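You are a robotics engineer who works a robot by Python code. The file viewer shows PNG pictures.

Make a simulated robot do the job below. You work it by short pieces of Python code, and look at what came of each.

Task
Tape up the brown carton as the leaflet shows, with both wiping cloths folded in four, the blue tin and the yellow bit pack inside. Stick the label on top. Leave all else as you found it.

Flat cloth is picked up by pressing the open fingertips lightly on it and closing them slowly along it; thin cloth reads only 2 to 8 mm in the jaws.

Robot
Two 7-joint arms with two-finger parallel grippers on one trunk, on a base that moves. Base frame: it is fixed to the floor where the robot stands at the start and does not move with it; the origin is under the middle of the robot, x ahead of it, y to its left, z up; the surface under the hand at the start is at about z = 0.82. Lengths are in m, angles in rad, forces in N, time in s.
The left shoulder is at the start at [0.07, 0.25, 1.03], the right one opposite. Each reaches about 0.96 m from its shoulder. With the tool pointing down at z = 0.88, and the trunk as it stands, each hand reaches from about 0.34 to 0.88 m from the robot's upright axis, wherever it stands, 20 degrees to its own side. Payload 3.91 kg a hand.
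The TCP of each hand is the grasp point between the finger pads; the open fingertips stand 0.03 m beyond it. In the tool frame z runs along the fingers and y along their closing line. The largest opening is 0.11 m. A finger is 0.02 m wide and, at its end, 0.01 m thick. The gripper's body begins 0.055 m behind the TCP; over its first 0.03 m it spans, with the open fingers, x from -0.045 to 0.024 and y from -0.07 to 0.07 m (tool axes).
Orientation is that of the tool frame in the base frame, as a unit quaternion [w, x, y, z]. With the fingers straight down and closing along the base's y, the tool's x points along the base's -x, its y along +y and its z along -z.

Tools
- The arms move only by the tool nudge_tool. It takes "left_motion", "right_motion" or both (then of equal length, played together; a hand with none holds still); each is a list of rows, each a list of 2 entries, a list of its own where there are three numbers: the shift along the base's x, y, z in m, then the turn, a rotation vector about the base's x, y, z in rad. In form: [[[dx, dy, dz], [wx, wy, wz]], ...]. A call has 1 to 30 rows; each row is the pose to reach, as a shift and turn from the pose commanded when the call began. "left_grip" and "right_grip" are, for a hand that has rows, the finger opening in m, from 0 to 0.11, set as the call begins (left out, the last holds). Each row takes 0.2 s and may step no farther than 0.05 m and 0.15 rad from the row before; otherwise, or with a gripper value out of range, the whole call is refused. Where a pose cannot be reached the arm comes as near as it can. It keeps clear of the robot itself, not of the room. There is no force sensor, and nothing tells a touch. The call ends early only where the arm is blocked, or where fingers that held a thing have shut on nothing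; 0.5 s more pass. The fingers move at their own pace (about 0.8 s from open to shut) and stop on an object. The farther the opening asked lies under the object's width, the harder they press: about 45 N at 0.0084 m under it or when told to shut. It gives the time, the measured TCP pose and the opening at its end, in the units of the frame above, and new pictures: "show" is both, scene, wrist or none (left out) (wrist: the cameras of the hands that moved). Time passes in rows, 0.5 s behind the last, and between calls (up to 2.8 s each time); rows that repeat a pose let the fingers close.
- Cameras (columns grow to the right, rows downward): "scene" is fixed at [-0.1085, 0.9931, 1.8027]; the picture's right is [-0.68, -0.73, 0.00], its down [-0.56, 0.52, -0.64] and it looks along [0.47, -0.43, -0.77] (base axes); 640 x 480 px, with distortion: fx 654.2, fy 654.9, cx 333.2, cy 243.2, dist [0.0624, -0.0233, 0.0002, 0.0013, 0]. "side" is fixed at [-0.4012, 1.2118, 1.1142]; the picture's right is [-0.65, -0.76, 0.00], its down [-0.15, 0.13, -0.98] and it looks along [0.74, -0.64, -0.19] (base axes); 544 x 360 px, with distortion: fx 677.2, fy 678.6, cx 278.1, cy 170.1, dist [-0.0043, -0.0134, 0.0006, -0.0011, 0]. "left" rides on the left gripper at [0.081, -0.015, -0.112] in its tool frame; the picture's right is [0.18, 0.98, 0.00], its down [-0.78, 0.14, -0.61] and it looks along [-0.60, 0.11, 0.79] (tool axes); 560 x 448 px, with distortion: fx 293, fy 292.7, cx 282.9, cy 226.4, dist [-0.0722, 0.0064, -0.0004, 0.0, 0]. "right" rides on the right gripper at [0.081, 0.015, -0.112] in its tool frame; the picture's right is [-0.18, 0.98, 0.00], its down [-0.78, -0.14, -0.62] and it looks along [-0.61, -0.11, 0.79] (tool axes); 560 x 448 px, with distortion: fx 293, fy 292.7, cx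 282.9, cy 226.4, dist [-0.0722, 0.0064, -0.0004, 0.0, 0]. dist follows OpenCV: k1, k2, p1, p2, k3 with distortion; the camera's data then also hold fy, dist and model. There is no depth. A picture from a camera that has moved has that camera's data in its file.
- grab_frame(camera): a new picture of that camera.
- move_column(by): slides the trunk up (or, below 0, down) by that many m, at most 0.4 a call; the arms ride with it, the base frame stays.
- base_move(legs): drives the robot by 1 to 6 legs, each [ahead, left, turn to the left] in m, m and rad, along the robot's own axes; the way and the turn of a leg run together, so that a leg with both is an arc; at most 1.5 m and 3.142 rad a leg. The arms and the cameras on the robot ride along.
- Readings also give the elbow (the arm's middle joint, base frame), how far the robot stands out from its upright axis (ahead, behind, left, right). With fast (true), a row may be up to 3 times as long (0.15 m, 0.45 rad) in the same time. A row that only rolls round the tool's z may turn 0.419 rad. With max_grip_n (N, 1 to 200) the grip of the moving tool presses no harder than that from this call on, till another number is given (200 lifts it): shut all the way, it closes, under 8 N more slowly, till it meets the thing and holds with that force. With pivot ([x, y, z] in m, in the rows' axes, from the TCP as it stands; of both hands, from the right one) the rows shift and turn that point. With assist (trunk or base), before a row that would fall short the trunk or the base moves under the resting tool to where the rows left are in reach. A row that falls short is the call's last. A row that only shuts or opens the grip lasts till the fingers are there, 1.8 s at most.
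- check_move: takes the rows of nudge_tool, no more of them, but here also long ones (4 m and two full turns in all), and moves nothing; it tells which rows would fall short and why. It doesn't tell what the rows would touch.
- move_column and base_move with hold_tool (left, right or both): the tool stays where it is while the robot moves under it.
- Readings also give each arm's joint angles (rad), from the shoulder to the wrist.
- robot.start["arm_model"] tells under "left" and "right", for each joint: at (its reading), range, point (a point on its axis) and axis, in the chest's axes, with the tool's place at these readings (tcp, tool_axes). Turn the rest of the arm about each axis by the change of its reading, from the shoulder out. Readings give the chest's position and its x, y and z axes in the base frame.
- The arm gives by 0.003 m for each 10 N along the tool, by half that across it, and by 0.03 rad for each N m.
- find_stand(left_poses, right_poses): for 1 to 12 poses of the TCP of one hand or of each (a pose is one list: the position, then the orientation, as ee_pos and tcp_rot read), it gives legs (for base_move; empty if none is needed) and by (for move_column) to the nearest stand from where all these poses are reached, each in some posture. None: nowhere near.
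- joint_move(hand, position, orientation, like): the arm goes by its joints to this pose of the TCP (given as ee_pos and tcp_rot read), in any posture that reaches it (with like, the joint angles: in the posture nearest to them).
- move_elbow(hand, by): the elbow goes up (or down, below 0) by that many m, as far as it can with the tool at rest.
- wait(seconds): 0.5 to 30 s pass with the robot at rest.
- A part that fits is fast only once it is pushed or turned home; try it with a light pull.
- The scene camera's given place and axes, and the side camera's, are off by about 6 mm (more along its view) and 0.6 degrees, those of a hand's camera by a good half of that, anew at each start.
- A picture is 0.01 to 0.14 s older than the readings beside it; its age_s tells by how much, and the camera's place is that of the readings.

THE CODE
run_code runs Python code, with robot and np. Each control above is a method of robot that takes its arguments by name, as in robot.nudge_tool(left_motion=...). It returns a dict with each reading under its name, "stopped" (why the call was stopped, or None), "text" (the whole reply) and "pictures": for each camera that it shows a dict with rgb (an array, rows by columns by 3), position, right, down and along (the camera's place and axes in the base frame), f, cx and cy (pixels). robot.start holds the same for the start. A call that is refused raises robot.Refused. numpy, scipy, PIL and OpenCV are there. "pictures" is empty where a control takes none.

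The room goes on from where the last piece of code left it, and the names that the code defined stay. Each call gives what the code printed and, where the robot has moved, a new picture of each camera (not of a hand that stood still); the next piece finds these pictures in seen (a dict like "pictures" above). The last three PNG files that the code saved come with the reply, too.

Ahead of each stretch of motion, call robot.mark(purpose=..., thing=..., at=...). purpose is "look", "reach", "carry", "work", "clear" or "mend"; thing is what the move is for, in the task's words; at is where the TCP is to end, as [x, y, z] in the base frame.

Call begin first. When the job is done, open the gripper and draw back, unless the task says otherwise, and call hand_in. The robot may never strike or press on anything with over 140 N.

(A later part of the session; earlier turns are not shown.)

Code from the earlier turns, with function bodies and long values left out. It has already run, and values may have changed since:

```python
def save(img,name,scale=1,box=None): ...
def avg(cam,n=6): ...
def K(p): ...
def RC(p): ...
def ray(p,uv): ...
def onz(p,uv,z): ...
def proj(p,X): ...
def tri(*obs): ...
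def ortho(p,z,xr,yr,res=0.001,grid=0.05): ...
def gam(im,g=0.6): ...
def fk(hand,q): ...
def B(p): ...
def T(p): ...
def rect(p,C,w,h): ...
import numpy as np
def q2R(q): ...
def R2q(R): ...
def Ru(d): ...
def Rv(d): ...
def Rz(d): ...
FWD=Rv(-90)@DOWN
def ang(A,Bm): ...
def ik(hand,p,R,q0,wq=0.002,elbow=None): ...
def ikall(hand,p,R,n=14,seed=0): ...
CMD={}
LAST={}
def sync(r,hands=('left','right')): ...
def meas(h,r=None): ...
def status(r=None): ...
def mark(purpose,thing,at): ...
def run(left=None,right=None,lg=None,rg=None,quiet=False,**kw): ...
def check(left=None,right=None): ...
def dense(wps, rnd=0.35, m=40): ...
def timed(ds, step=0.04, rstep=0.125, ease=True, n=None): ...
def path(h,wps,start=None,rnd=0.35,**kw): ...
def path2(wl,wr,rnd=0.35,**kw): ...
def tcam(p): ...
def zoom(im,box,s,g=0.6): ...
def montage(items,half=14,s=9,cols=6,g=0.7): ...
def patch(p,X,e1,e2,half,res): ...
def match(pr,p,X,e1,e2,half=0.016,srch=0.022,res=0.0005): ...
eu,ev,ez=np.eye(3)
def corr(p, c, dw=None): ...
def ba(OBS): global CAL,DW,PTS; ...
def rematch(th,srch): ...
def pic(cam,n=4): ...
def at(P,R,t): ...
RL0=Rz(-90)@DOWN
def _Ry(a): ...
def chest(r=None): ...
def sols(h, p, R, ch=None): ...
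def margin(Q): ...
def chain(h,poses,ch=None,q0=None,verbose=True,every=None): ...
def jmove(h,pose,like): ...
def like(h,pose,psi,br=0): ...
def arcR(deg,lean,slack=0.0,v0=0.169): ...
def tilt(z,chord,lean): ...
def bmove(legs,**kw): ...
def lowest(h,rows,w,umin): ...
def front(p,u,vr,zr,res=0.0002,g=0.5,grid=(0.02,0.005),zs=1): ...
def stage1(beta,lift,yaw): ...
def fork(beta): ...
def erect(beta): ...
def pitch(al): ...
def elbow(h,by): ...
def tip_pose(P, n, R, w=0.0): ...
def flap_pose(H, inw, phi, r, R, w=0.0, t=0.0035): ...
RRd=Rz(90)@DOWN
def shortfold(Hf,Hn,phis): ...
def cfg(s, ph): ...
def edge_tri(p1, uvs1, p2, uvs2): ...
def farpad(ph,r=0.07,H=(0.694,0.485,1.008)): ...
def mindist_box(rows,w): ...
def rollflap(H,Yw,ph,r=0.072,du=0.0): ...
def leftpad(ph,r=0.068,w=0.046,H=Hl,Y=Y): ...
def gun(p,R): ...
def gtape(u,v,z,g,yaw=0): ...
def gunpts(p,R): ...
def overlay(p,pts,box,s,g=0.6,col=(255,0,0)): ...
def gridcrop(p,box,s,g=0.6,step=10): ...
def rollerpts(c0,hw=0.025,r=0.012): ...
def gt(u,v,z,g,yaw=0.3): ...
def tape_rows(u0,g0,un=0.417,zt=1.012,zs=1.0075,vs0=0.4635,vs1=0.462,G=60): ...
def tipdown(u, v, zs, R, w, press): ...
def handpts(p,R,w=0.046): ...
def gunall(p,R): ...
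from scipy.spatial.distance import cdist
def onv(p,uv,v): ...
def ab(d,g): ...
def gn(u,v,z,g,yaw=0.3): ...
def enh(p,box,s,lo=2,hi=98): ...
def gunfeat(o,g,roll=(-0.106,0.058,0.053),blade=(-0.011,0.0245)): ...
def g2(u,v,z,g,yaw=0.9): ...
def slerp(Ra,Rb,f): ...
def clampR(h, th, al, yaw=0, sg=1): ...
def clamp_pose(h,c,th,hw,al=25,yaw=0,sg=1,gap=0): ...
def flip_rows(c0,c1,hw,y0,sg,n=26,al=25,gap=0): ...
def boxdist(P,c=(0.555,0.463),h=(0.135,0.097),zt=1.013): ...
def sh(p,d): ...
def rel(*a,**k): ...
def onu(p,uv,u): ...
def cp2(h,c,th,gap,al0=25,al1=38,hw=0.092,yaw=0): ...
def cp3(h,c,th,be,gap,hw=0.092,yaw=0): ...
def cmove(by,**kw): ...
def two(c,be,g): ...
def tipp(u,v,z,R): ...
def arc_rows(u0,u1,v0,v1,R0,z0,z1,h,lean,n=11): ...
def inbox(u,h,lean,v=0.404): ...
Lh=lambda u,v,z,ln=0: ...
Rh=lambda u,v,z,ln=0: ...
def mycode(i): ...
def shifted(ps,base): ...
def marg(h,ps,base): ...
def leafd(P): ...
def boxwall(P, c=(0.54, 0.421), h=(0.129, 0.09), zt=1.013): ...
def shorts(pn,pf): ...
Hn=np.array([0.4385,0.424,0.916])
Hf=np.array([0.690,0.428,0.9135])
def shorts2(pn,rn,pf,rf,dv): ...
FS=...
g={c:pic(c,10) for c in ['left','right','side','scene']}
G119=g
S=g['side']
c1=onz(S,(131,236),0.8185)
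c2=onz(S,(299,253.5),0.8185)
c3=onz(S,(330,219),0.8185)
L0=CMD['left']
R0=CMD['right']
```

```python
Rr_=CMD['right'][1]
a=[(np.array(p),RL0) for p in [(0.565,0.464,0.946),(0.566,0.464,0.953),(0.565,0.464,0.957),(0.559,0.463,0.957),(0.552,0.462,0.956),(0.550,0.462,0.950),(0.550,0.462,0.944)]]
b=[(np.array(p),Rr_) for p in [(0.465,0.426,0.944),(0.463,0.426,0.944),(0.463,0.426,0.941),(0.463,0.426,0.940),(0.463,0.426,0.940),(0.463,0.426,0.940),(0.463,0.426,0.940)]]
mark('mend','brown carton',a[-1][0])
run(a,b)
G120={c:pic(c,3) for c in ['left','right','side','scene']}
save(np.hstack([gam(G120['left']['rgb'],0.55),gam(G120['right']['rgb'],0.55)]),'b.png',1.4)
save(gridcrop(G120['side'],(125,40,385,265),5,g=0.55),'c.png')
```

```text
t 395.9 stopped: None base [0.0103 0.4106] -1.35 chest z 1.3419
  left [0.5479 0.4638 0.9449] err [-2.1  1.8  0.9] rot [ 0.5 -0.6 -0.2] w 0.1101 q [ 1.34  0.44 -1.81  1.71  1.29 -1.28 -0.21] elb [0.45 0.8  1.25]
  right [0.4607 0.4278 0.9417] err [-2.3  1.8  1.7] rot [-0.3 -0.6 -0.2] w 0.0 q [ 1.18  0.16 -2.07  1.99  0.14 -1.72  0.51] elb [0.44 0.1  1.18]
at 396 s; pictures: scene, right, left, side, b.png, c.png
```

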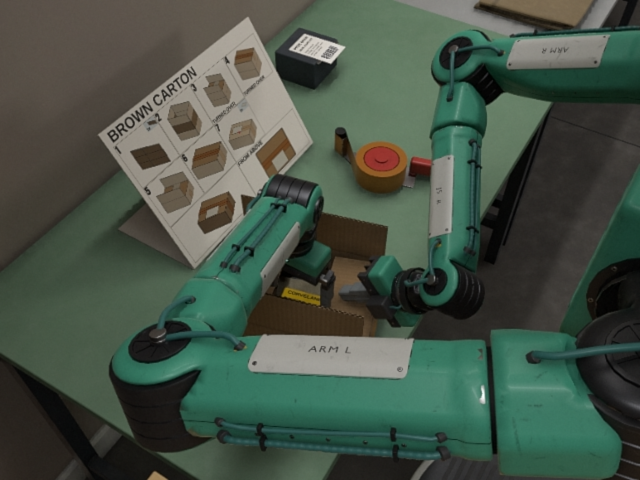

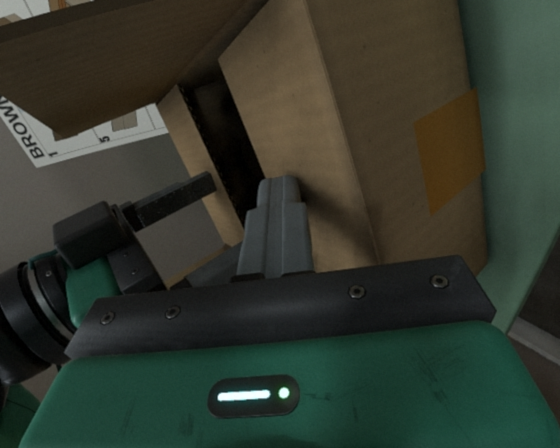

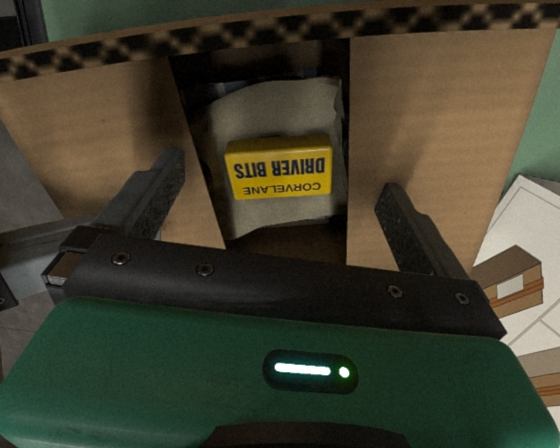

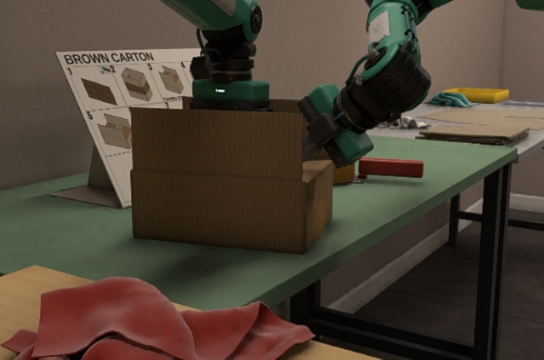

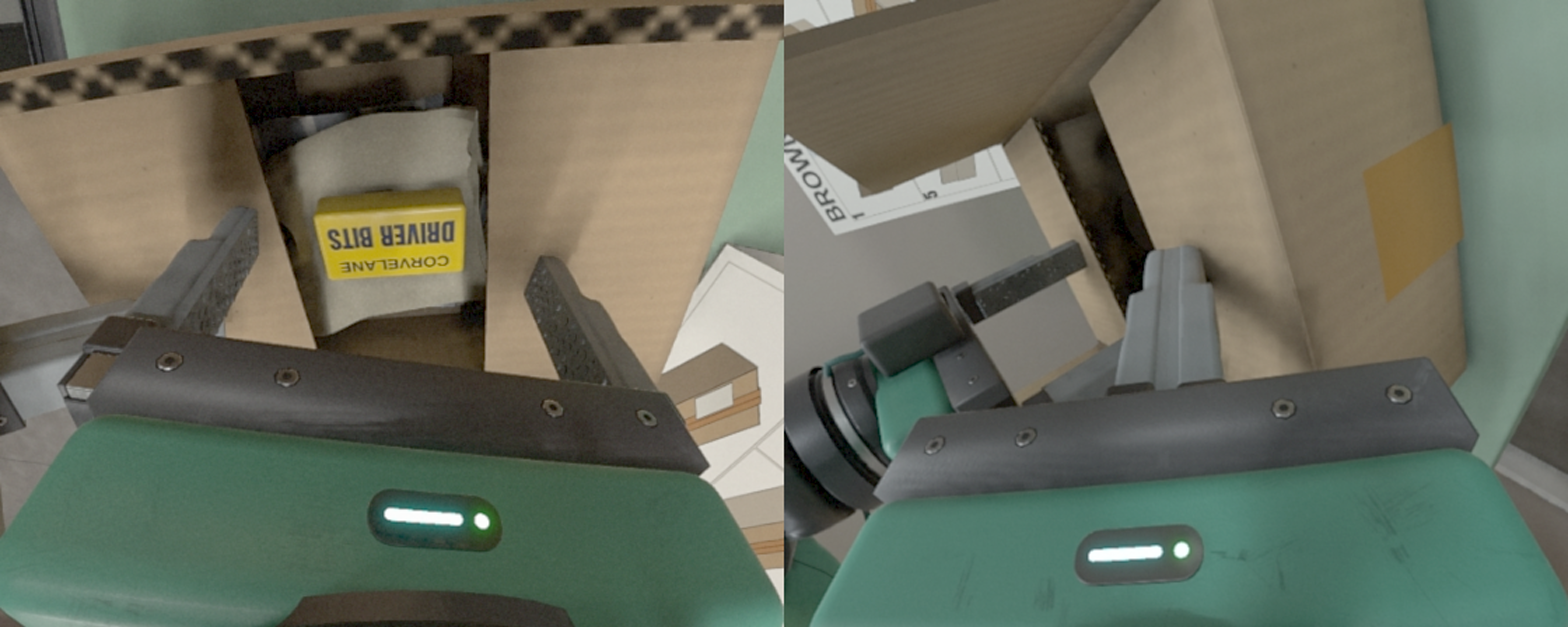

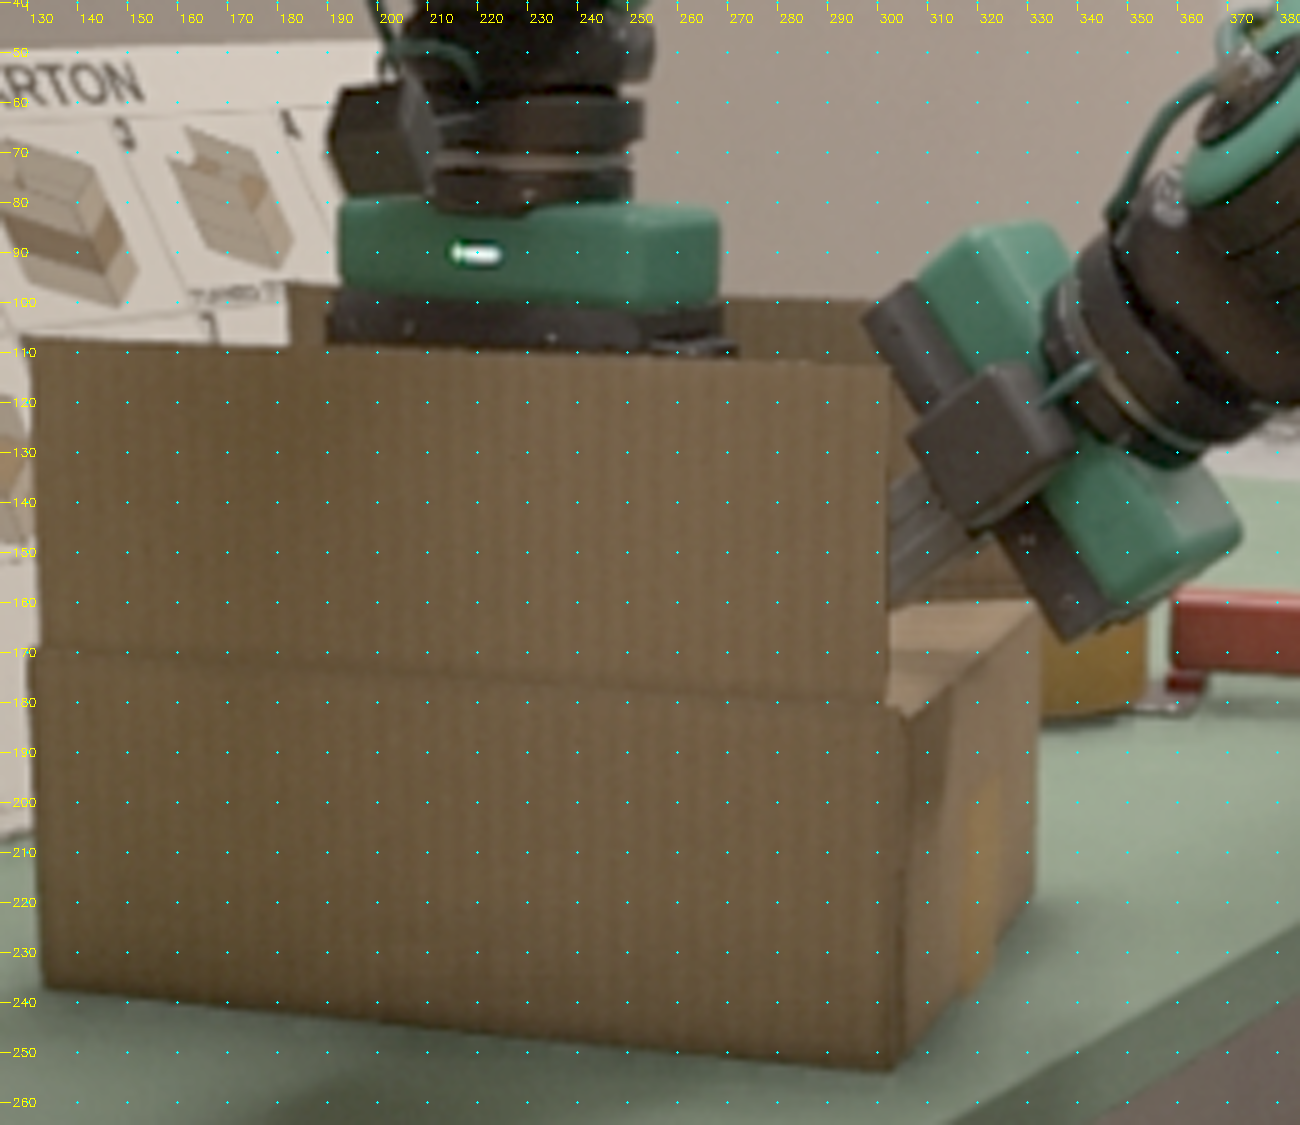

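```python
g=G120;S=g['side']
c1=onz(S,(132.5,237),0.8185);c2=onz(S,(303.5,253.5),0.8185);c3=onz(S,(331.5,219),0.8185);print(c1.round(4),c2.round(4),c3.round(4),np.degrees(np.arctan2(*(c1-c2)[1::-1])),np.degrees(np.arctan2(*(c2-c3)[1::-1]))-90)
print('right flap near top corner',onz(g['scene'],(387.5,226.5),1.012),onz(g['scene'],(314,211),1.012))
print('R cam',[onz(g['right'],uv,1.010).round(4) for uv in [(0,63),(218,0)]])
YB=16.0;Y=Rz(YB);RP=Y@FWD
cn=np.array([0.459,0.328,0])
pin=cn+Y@np.array([0.010,0,0])+np.array([0,0,0.992])
R0=CMD['right']
wr=[(np.array([0.443,0.425,0.972]),R0[1]),(np.array([0.428,0.395,1.035]),slerp(R0[1],RP,0.35)),(np.array([0.452,0.340,1.06]),slerp(R0[1],RP,0.85)),(pin+[0,0,0.052],RP)]
b=path('right',wr,rstep=0.145)
print(len(b),check(None,b+[(pin,RP)])['text'])
def boxw2(P,c,yaw,zt=1.013):
    Q=(P-np.array([c[0],c[1],0]))@Rz(yaw)
    dl=np.sqrt(np.maximum(np.abs(Q[:,0])-0.127,0)**2+(np.abs(Q[:,1])-0.09)**2+np.maximum(Q[:,2]-zt,0)**2).min()
    db=np.linalg.norm(np.maximum(np.c_[np.abs(Q[:,0])-0.131,np.abs(Q[:,1])-0.092,Q[:,2]-0.92],0),axis=1).min()
    return round(dl,3),round(db,3)
A=handpts(*CMD['left'],0.11)
for y in b: 
    Bp=handpts(*y,0.036);print(y[0].round(3),round(cdist(A,Bp).min(),3),boxw2(Bp,(0.557,0.449),YB))
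```

```text
[0.6582 0.5708 0.8185] [0.4042 0.5017 0.8185] [0.4557 0.324  0.8185] 15.225486735002677 16.150687695884884
right flap near top corner [0.4549 0.3366 1.012 ] [0.5741 0.3694 1.012 ]
R cam [array([0.5135, 0.3386, 1.01  ]), array([0.3352, 0.3474, 1.01  ])]
every row is in reach
14 every row is in reach
[0.452 0.425 0.957] 0.019 (np.float64(0.03), np.float64(0.0))
[0.441 0.421 0.98 ] 0.016 (np.float64(0.038), np.float64(0.017))
[0.438 0.414 0.995] 0.006 (np.float64(0.052), np.float64(0.032))
[0.434 0.407 1.01 ] 0.011 (np.float64(0.058), np.float64(0.047))
[0.431 0.399 1.024] 0.017 (np.float64(0.052), np.float64(0.063))
[0.432 0.39  1.034] 0.027 (np.float64(0.047), np.float64(0.074))
[0.434 0.382 1.04 ] 0.029 (np.float64(0.042), np.float64(0.083))
[0.437 0.374 1.045] 0.028 (np.float64(0.038), np.float64(0.09))
[0.441 0.364 1.049] 0.028 (np.float64(0.035), np.float64(0.098))
[0.445 0.355 1.053] 0.032 (np.float64(0.033), np.float64(0.106))
[0.449 0.346 1.057] 0.035 (np.float64(0.035), np.float64(0.115))
[0.455 0.338 1.056] 0.04 (np.float64(0.035), np.float64(0.105))
[0.464 0.333 1.048] 0.047 (np.float64(0.029), np.float64(0.088))
[0.469 0.331 1.044] 0.05 (np.float64(0.027), np.float64(0.08))
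at 396 s; pictures: scene, side
```

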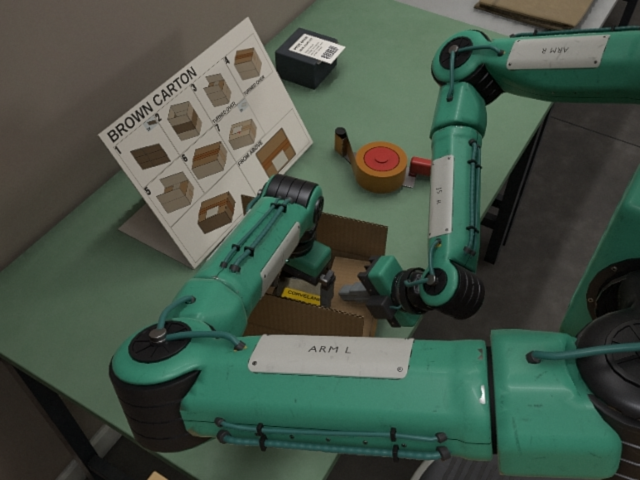

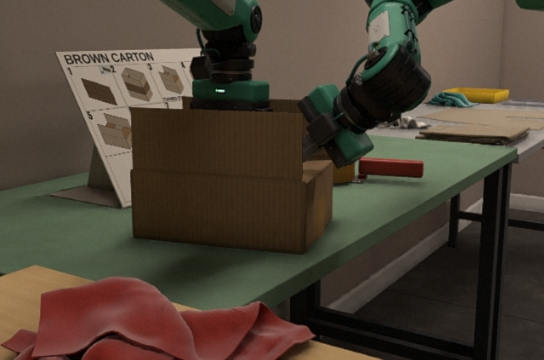

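```python
status()
import inspect
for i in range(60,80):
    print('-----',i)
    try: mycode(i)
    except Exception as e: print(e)
```

```text
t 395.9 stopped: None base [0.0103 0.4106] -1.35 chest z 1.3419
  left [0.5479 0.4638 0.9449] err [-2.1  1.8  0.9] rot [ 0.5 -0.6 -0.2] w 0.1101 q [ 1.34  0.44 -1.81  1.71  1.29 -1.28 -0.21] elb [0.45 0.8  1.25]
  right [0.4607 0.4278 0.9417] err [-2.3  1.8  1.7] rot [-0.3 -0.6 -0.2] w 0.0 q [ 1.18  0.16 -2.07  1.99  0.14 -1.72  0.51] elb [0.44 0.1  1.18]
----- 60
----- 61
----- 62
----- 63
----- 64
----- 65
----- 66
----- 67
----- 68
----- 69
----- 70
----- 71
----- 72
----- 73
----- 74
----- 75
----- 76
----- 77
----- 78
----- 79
at 396 s; pictures: none, as the robot has not moved
```

```python
n=0
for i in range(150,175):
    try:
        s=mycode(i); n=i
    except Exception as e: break
print(n)
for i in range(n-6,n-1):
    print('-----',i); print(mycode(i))
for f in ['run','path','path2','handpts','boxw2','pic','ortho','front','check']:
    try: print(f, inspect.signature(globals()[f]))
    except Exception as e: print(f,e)
G121={c:pic(c,4) for c in ['left','right','side','scene']}
save(gam(G121['scene']['rgb']),'a.png',2)
save(np.hstack([gam(G121['left']['rgb']),gam(G121['right']['rgb'])]),'b.png',1.5)
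save(gam(G121['side']['rgb']),'c.png',2)
```

```text
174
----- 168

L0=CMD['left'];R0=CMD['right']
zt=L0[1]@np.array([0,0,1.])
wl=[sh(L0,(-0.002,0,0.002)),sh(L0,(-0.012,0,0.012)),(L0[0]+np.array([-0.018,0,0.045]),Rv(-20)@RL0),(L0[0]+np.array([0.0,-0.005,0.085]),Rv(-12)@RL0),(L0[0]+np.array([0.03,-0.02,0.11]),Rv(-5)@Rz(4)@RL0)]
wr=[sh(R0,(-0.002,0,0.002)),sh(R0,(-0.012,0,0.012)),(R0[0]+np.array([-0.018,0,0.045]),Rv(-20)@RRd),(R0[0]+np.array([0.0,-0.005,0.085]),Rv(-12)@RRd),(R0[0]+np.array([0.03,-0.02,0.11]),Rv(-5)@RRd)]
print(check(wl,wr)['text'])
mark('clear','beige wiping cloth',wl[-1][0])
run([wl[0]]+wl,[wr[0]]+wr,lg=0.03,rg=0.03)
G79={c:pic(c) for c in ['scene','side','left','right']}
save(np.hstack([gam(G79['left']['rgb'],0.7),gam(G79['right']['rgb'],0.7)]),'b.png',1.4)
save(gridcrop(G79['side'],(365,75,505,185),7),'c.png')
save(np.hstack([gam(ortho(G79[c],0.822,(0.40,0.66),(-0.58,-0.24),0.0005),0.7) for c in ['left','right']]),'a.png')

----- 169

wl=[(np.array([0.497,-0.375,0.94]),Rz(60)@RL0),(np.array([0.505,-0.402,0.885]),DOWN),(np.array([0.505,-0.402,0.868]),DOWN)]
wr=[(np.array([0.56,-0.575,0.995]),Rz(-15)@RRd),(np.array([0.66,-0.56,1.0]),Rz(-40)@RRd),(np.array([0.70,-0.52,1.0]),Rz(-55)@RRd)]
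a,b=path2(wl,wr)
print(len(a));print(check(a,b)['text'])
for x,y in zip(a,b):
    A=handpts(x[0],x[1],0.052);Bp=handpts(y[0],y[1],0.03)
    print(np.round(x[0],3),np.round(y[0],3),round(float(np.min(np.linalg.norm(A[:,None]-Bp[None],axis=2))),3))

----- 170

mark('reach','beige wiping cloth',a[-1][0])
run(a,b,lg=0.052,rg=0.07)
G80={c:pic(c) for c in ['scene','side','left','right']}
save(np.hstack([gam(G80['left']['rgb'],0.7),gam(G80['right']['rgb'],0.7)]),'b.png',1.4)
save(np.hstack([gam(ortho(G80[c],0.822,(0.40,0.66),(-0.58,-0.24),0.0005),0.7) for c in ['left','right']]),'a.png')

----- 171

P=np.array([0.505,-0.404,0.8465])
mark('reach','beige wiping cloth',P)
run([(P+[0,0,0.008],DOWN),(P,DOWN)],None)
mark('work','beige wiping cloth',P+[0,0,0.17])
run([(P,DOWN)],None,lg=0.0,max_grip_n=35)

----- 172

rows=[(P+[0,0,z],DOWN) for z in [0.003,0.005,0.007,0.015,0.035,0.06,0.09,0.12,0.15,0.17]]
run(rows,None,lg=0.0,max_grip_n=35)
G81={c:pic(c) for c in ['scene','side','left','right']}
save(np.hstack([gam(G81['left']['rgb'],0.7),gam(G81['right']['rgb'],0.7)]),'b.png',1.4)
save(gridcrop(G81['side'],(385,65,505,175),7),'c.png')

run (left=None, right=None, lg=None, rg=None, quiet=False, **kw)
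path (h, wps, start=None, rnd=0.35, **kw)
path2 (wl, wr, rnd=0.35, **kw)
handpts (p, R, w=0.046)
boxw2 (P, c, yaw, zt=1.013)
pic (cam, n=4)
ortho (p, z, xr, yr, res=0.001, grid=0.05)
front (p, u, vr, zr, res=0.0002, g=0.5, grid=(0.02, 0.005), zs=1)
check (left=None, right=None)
at 396 s; pictures: a.png, b.png, c.png
```

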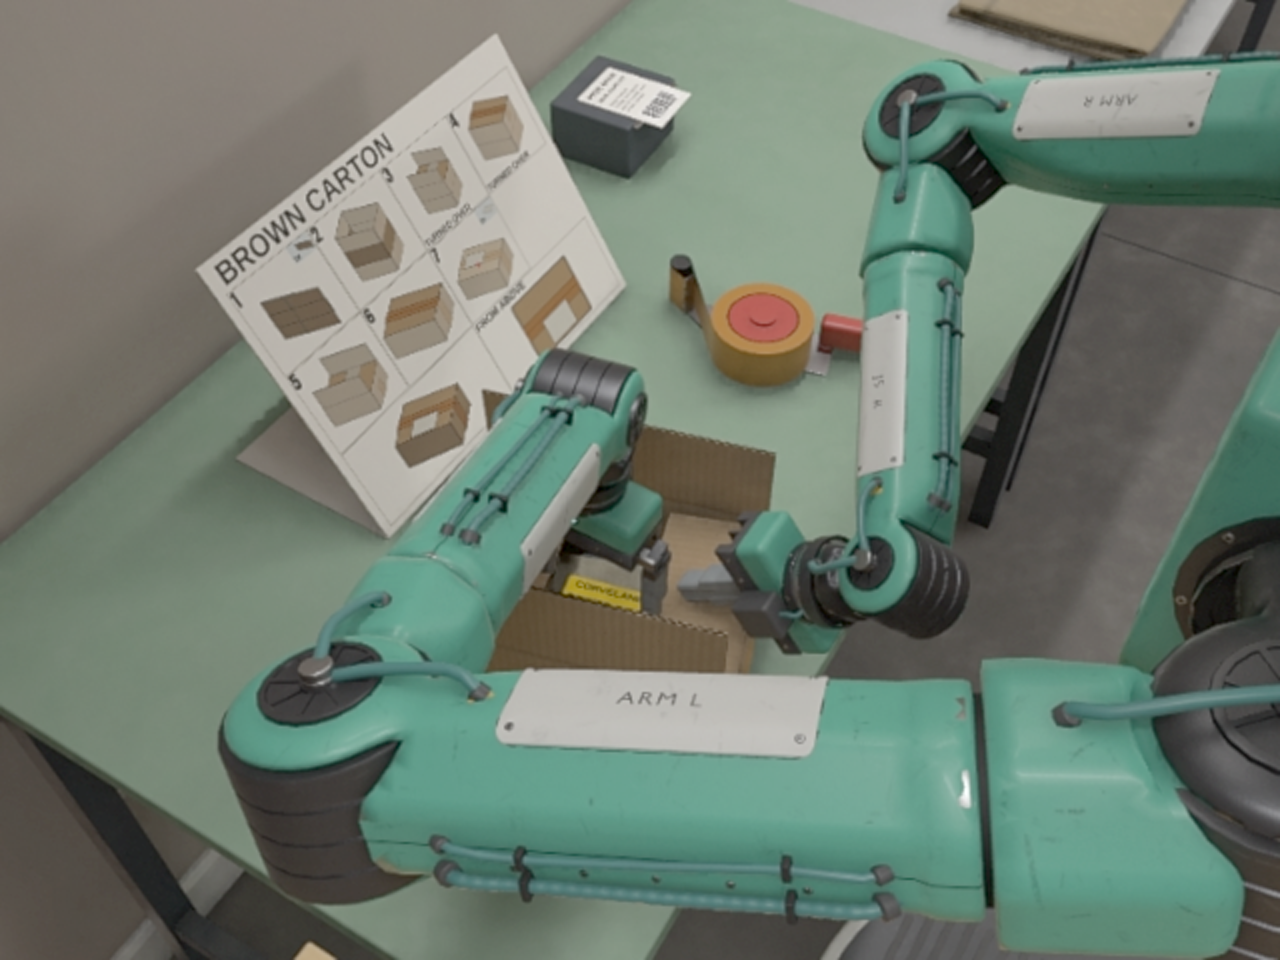

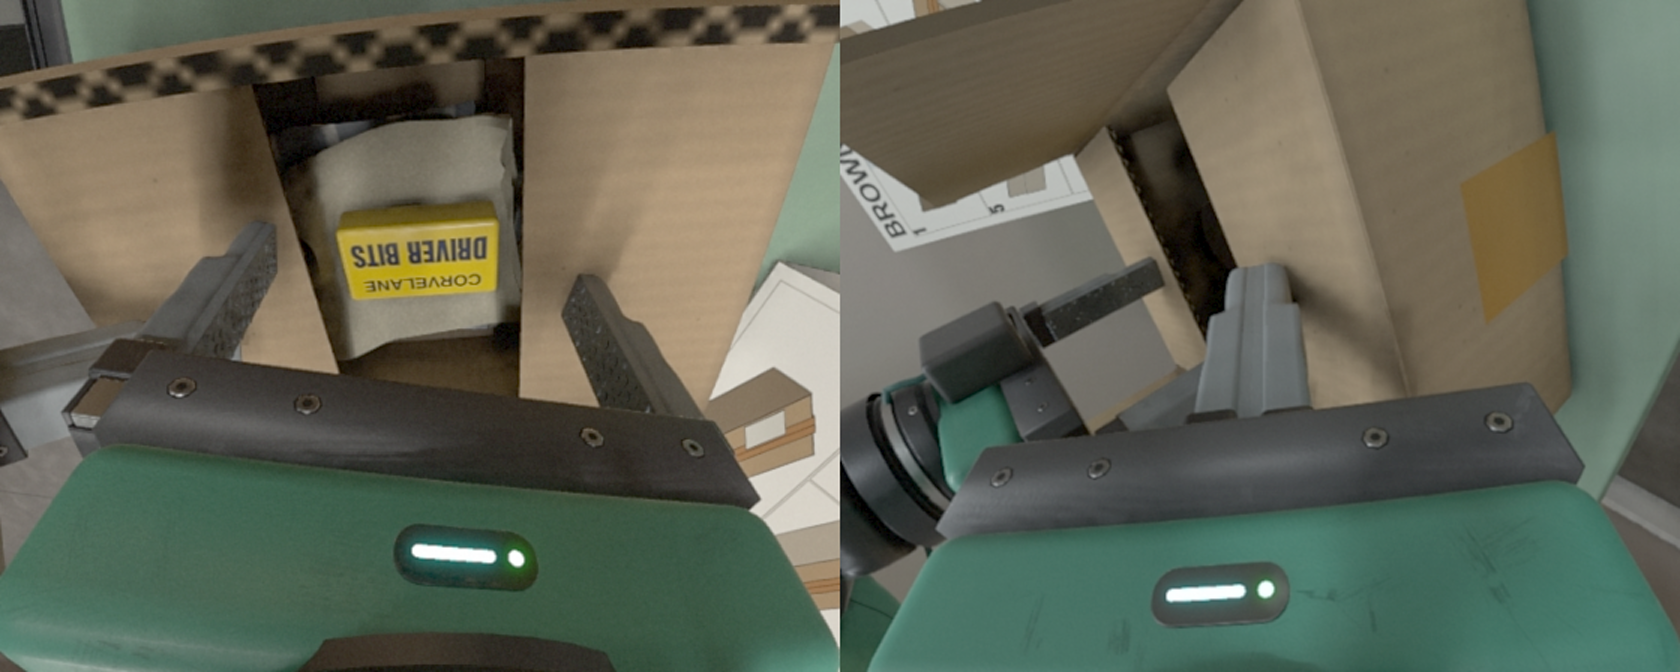

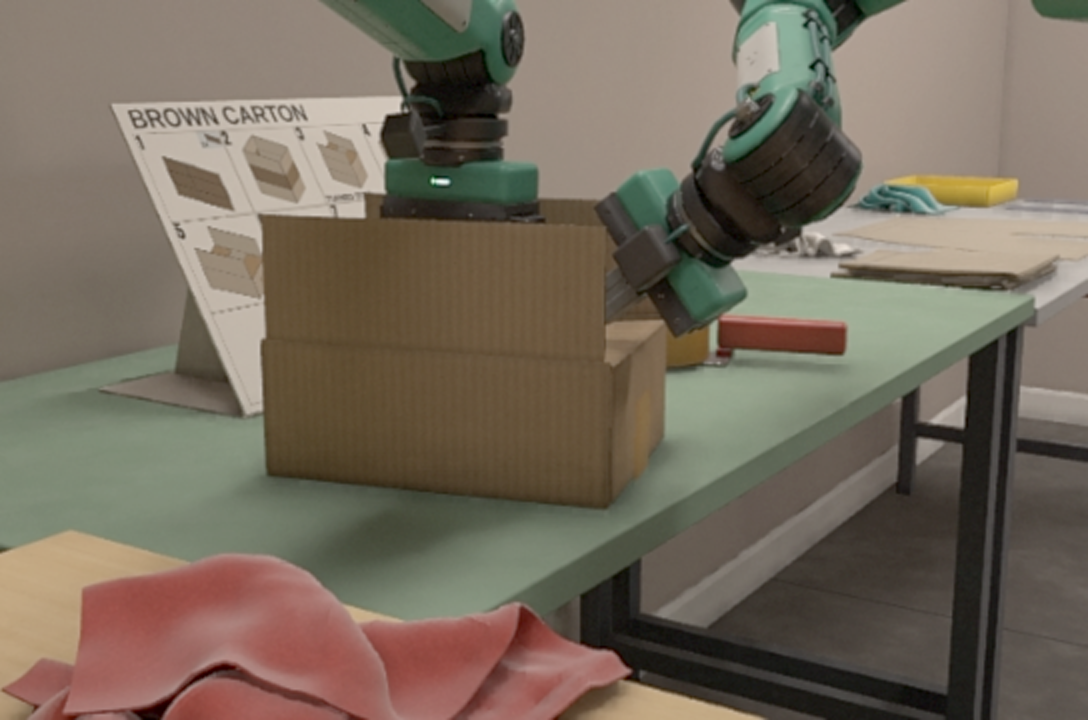

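```python
YB=16.0;Y=Rz(YB);RP=Y@FWD
pin=np.array([0.469,0.331,0.992])
R0=CMD['right']
pre=pin-Y@np.array([0.058,0,0])
wr=[(np.array([0.440,0.420,0.965]),R0[1]),(np.array([0.412,0.385,0.988]),slerp(R0[1],RP,0.35)),(np.array([0.403,0.335,0.992]),slerp(R0[1],RP,0.8)),(pre,RP)]
b=path('right',wr,rstep=0.145)
print(len(b),check(None,b+[(pin-Y@np.array([0.03,0,0]),RP),(pin,RP)])['text'])
A=handpts(*CMD['left'],0.11)
for y in b: 
    Bp=handpts(*y,0.036);print(y[0].round(3),round(cdist(A,Bp).min(),3),boxw2(Bp,(0.557,0.449),YB),Bp[:,2].min().round(3))
chain('right',b,q0=np.array(LAST['r']['right_joint angles']));
```

```text
every row is in reach
13 every row is in reach
[0.448 0.422 0.956] 0.021 (np.float64(0.034), np.float64(0.0)) 0.914
[0.435 0.414 0.969] 0.024 (np.float64(0.048), np.float64(0.006)) 0.926
[0.428 0.405 0.975] 0.019 (np.float64(0.059), np.float64(0.012)) 0.932
[0.421 0.396 0.981] 0.026 (np.float64(0.051), np.float64(0.019)) 0.938
[0.415 0.386 0.986] 0.038 (np.float64(0.042), np.float64(0.027)) 0.945
[0.411 0.377 0.988] 0.049 (np.float64(0.033), np.float64(0.033)) 0.942
[0.409 0.367 0.989] 0.059 (np.float64(0.024), np.float64(0.037)) 0.93
[0.407 0.357 0.99 ] 0.064 (np.float64(0.017), np.float64(0.042)) 0.919
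[0.405 0.347 0.991] 0.068 (np.float64(0.016), np.float64(0.047)) 0.909
[0.404 0.337 0.992] 0.071 (np.float64(0.017), np.float64(0.053)) 0.902
[0.407 0.328 0.992] 0.074 (np.float64(0.019), np.float64(0.057)) 0.896
[0.411 0.319 0.992] 0.077 (np.float64(0.022), np.float64(0.061)) 0.893
[0.413 0.315 0.992] 0.08 (np.float64(0.025), np.float64(0.064)) 0.892
right branch None cost 2.3 min margin 0.24 at 6
    0 [0.45 0.42 0.96] [ 1.21  0.16 -2.08  2.04  0.18 -1.74  0.53] psi 90 el [0.44 0.1  1.19]
    1 [0.44 0.41 0.97] [ 1.22  0.19 -2.09  2.12  0.12 -1.75  0.62] psi 90 el [0.44 0.09 1.19]
    2 [0.43 0.4  0.97] [ 1.14  0.27 -2.05  2.17 -0.02 -1.74  0.67] psi 85 el [0.43 0.06 1.17]
    3 [0.42 0.4  0.98] [ 1.06  0.35 -2.01  2.21 -0.17 -1.71  0.71] psi 80 el [0.4  0.03 1.15]
    4 [0.41 0.39 0.99] [ 1.05  0.4  -2.04  2.25 -0.28 -1.68  0.83] psi 80 el [0.4  0.01 1.15]
    5 [0.41 0.38 0.99] [ 1.03  0.44 -2.06  2.26 -0.4  -1.64  0.95] psi 80 el [ 0.38 -0.    1.14]
    6 [0.41 0.37 0.99] [ 1.    0.49 -2.07  2.27 -0.51 -1.61  1.08] psi 80 el [ 0.37 -0.02  1.14]
    7 [0.41 0.36 0.99] [ 0.97  0.53 -2.09  2.27 -0.63 -1.58  1.22] psi 80 el [ 0.36 -0.04  1.13]
    8 [0.41 0.35 0.99] [ 0.94  0.57 -2.09  2.26 -0.75 -1.56  1.35] psi 80 el [ 0.35 -0.05  1.13]
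    9 [0.4  0.34 0.99] [ 0.91  0.61 -2.1   2.24 -0.86 -1.55  1.5 ] psi 80 el [ 0.33 -0.06  1.13]
    10 [0.41 0.33 0.99] [ 0.88  0.63 -2.08  2.22 -0.96 -1.54  1.64] psi 80 el [ 0.32 -0.07  1.12]
    11 [0.41 0.32 0.99] [ 0.84  0.65 -2.06  2.18 -1.04 -1.54  1.79] psi 80 el [ 0.31 -0.08  1.12]
    12 [0.41 0.32 0.99] [ 0.83  0.66 -2.05  2.17 -1.08 -1.54  1.86] psi 80 el [ 0.31 -0.08  1.11]
at 396 s; pictures: scene, side
```

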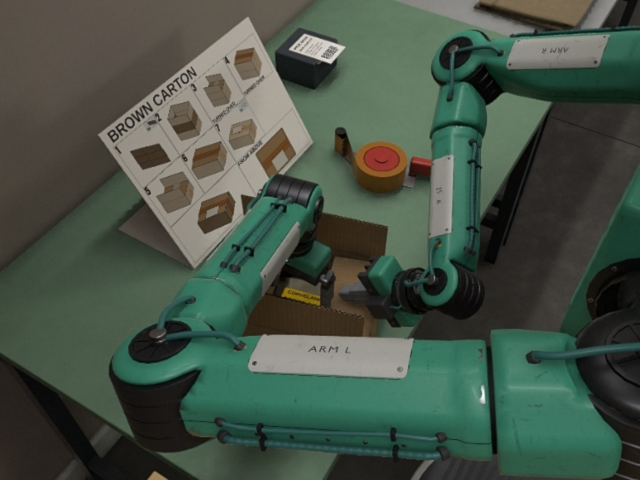

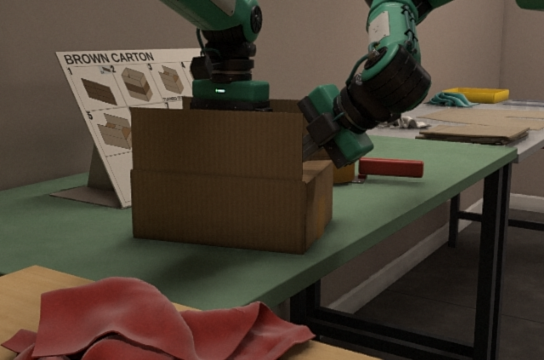

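```python
b=[(R0[0]+np.array([-0.003,0,0.007]),R0[1])]+b
mark('reach','brown carton',pre)
run(None,b,rg=0.036,max_grip_n=45)
G122={c:pic(c,4) for c in ['left','right','side','scene']}
save(np.hstack([gam(G122['left']['rgb'],0.55),gam(G122['right']['rgb'],0.55)]),'b.png',1.5)
save(gridcrop(G122['scene'],(270,180,450,350),6,g=0.55),'a.png')
```

```text
t 399.9 stopped: None base [0.0103 0.4106] -1.35 chest z 1.3421
  left [0.5476 0.463  0.9454] err [-2.4  1.   1.4] rot [ 0.5 -0.2 -0.5] w 0.1098 q [ 1.34  0.44 -1.81  1.71  1.29 -1.28 -0.22] elb [0.45 0.8  1.25]
  right [0.4115 0.3156 0.9914] err [-1.7  0.6 -0.6] rot [-0.3  0.3 -0.3] w 0.036 q [ 0.87  0.63 -2.11  2.18 -1.05 -1.6   1.87] elb [ 0.32 -0.07  1.12]
at 400 s; pictures: scene, right, side, b.png, a.png
```

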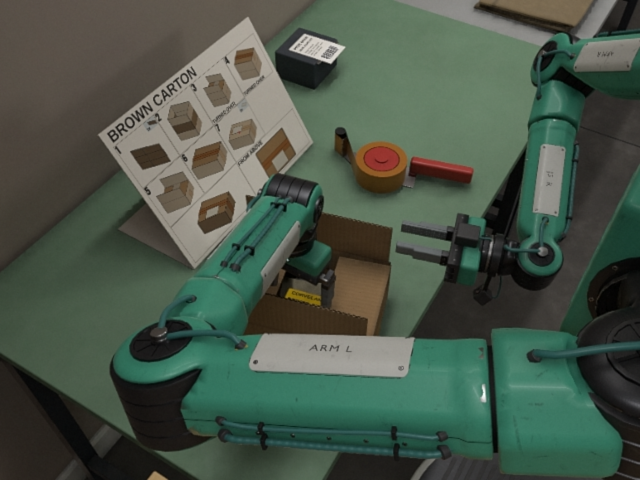

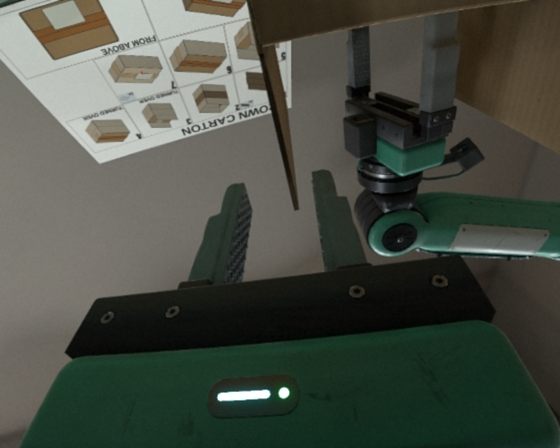

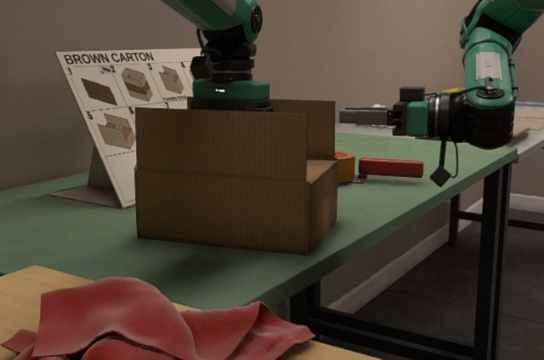

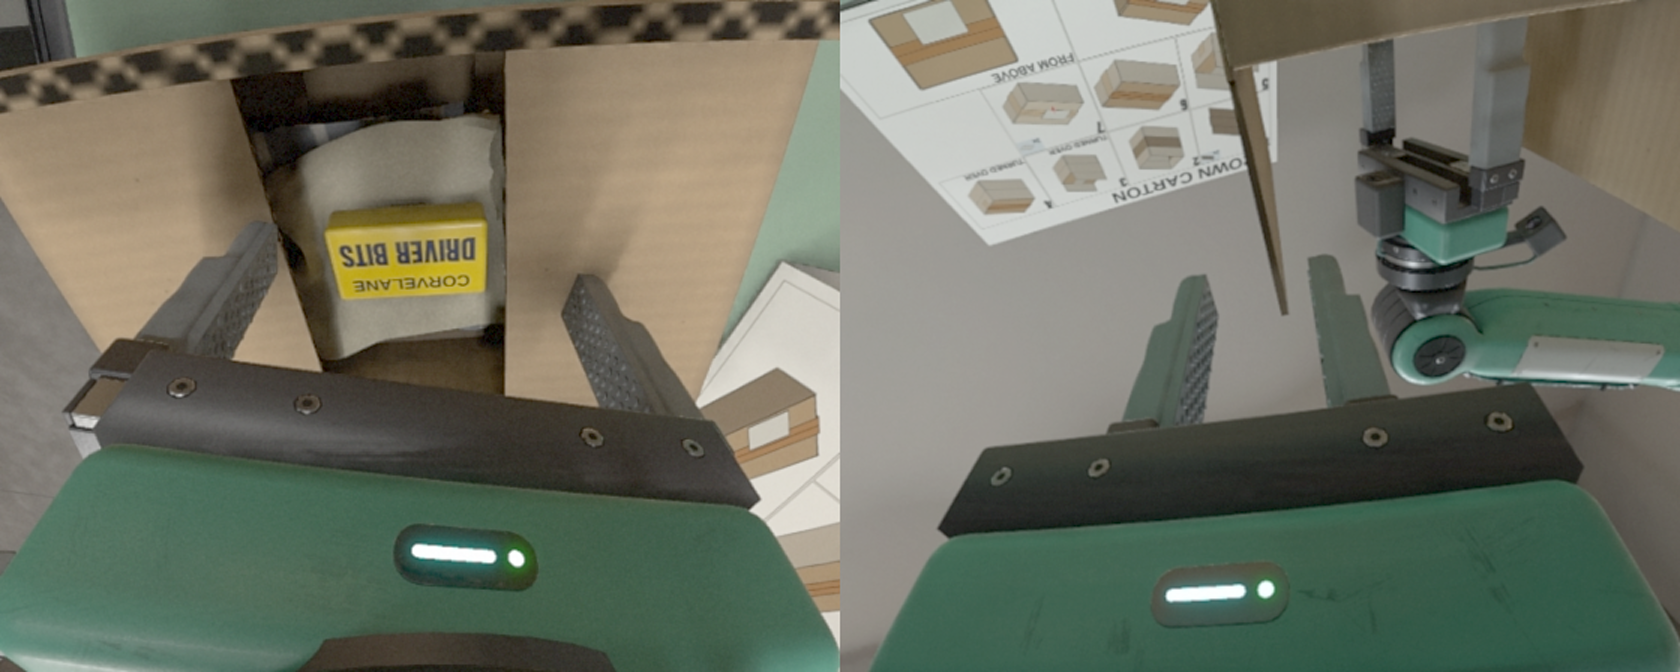

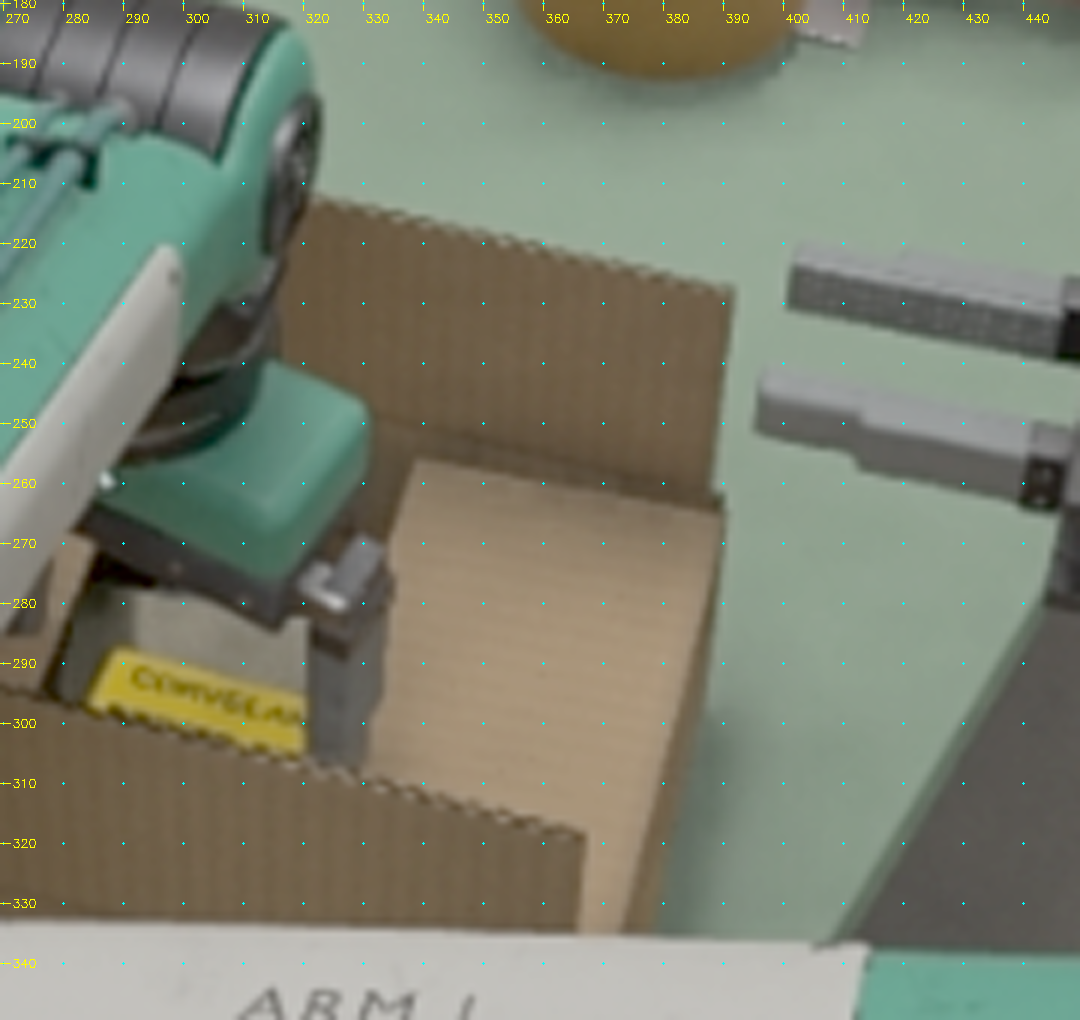

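```python
g=G122
print('near tip',[onz(g['left'],uv,0.914).round(4) for uv in [(157,56),(214,245)]])
print('far tip',[onz(g['left'],uv,0.914).round(4) for uv in [(337,40),(337,258)]])
print('corner tri',tri((g['right'],(297,209)),(g['scene'],(391.5,227.5))),tri((g['right'],(297,209)),(g['side'],(335,101))))
print('R',onz(g['right'],(297,209),1.010),onz(g['right'],(267,45),0.921),onz(g['right'],(262.5,45),0.916))
save(gridcrop(g['right'],(220,0,360,230),6,g=0.5),'a.png')
save(ortho(g['left'],0.914,(0.40,0.72),(0.33,0.56),0.0004),'b.png')
save(gridcrop(g['side'],(125,80,385,265),5,g=0.55),'c.png')
```

```text
near tip [array([0.4815, 0.5156, 0.914 ]), array([0.5101, 0.4082, 0.914 ])]
far tip [array([0.5577, 0.5343, 0.914 ]), array([0.5934, 0.4099, 0.914 ])]
corner tri (array([0.4488, 0.3336, 1.0108]), [0.0005, 0.0005]) (array([0.4481, 0.333 , 1.0112]), [0.0005, 0.0005])
R [0.4471 0.3329 1.01  ] [0.4583 0.3351 0.921 ] [0.3963 0.3207 0.916 ]
at 400 s; pictures: a.png, b.png, c.png
```

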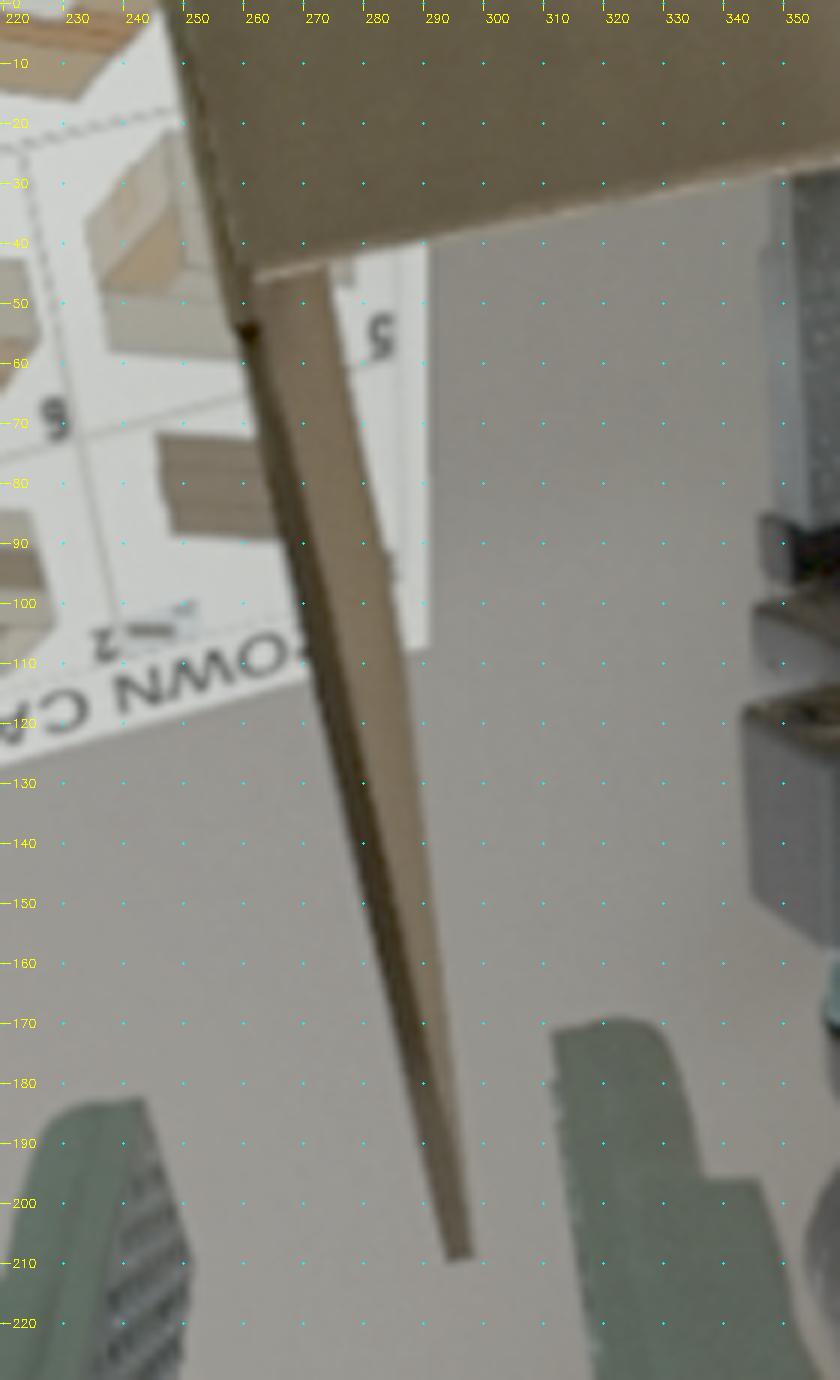

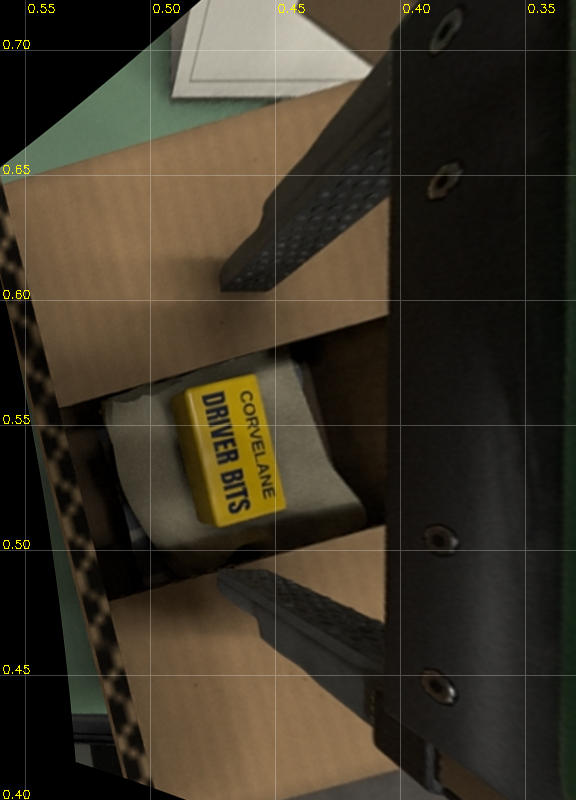

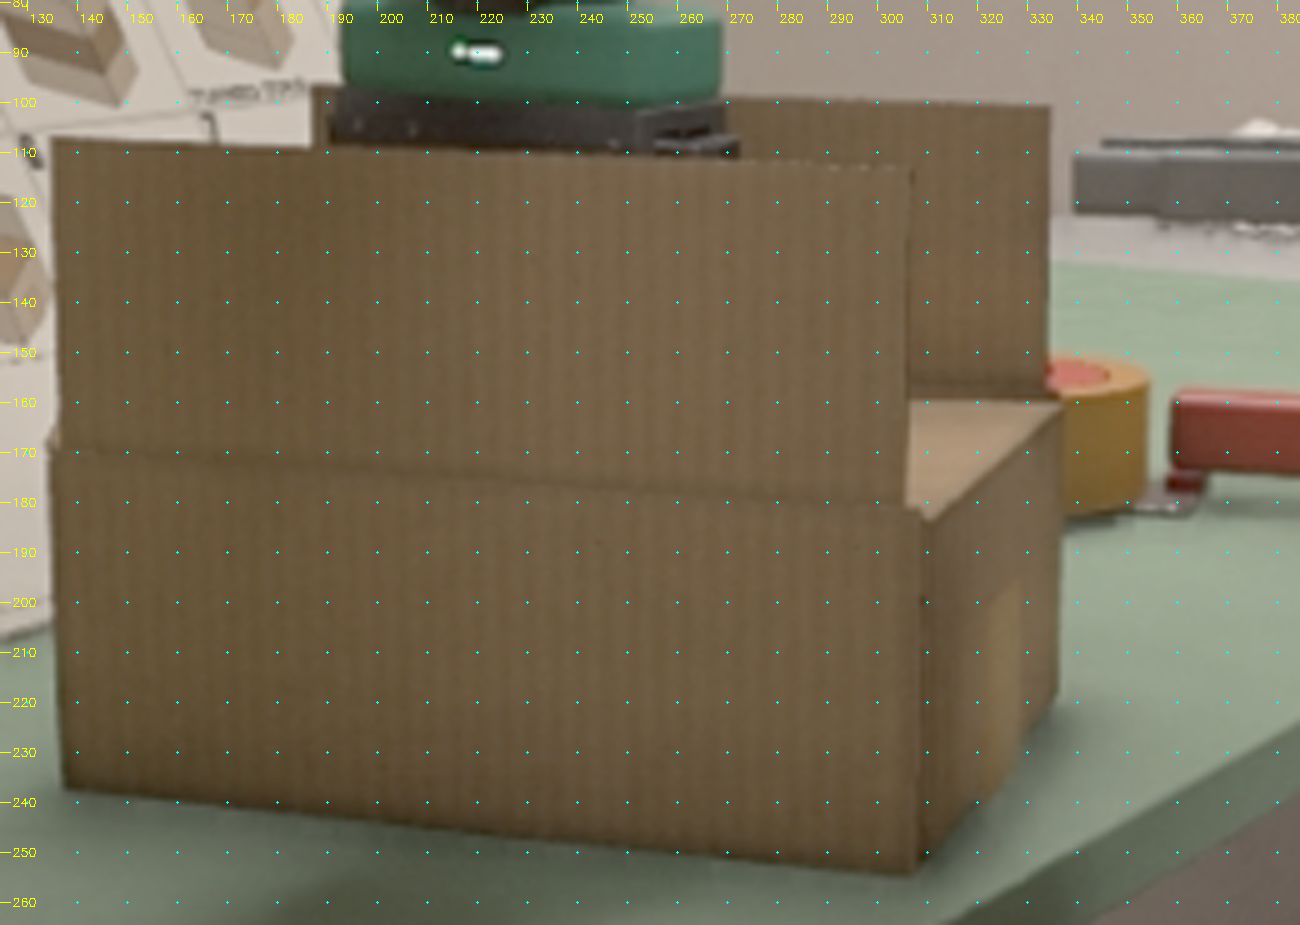

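```python
YB=15.5;Y=Rz(YB);RP=Y@FWD
pin=np.array([0.4586,0.3354,0.992])
mark('reach','brown carton',pin)
run(None,[(pin-Y@np.array([0.03,0,0]),RP),(pin-Y@np.array([0.008,0,0]),RP),(pin,RP)],quiet=True)
mark('work','brown carton',pin)
run(None,[(pin,RP)],rg=0.0,max_grip_n=45)
G123={c:pic(c,3) for c in ['left','right']}
save(np.hstack([gam(G123['left']['rgb'],0.55),gam(G123['right']['rgb'],0.55)]),'b.png',1.4)
```

```text
t 401.8 stopped: None base [0.0103 0.4106] -1.35 chest z 1.3414
  left [0.5477 0.4634 0.9451] err [-2.3  1.4  1.1] rot [ 0.7 -0.2 -0.3] w 0.1101 q [ 1.34  0.44 -1.81  1.71  1.29 -1.28 -0.22] elb [0.45 0.8  1.25]
  right [0.4583 0.3347 0.9923] err [-0.3 -0.7  0.3] rot [-0.6  0.3 -1.1] w 0.0027 q [ 0.92  0.58 -2.05  2.1  -0.95 -1.56  1.87] elb [ 0.34 -0.05  1.12]
at 402 s; pictures: scene, right, side, b.png
```

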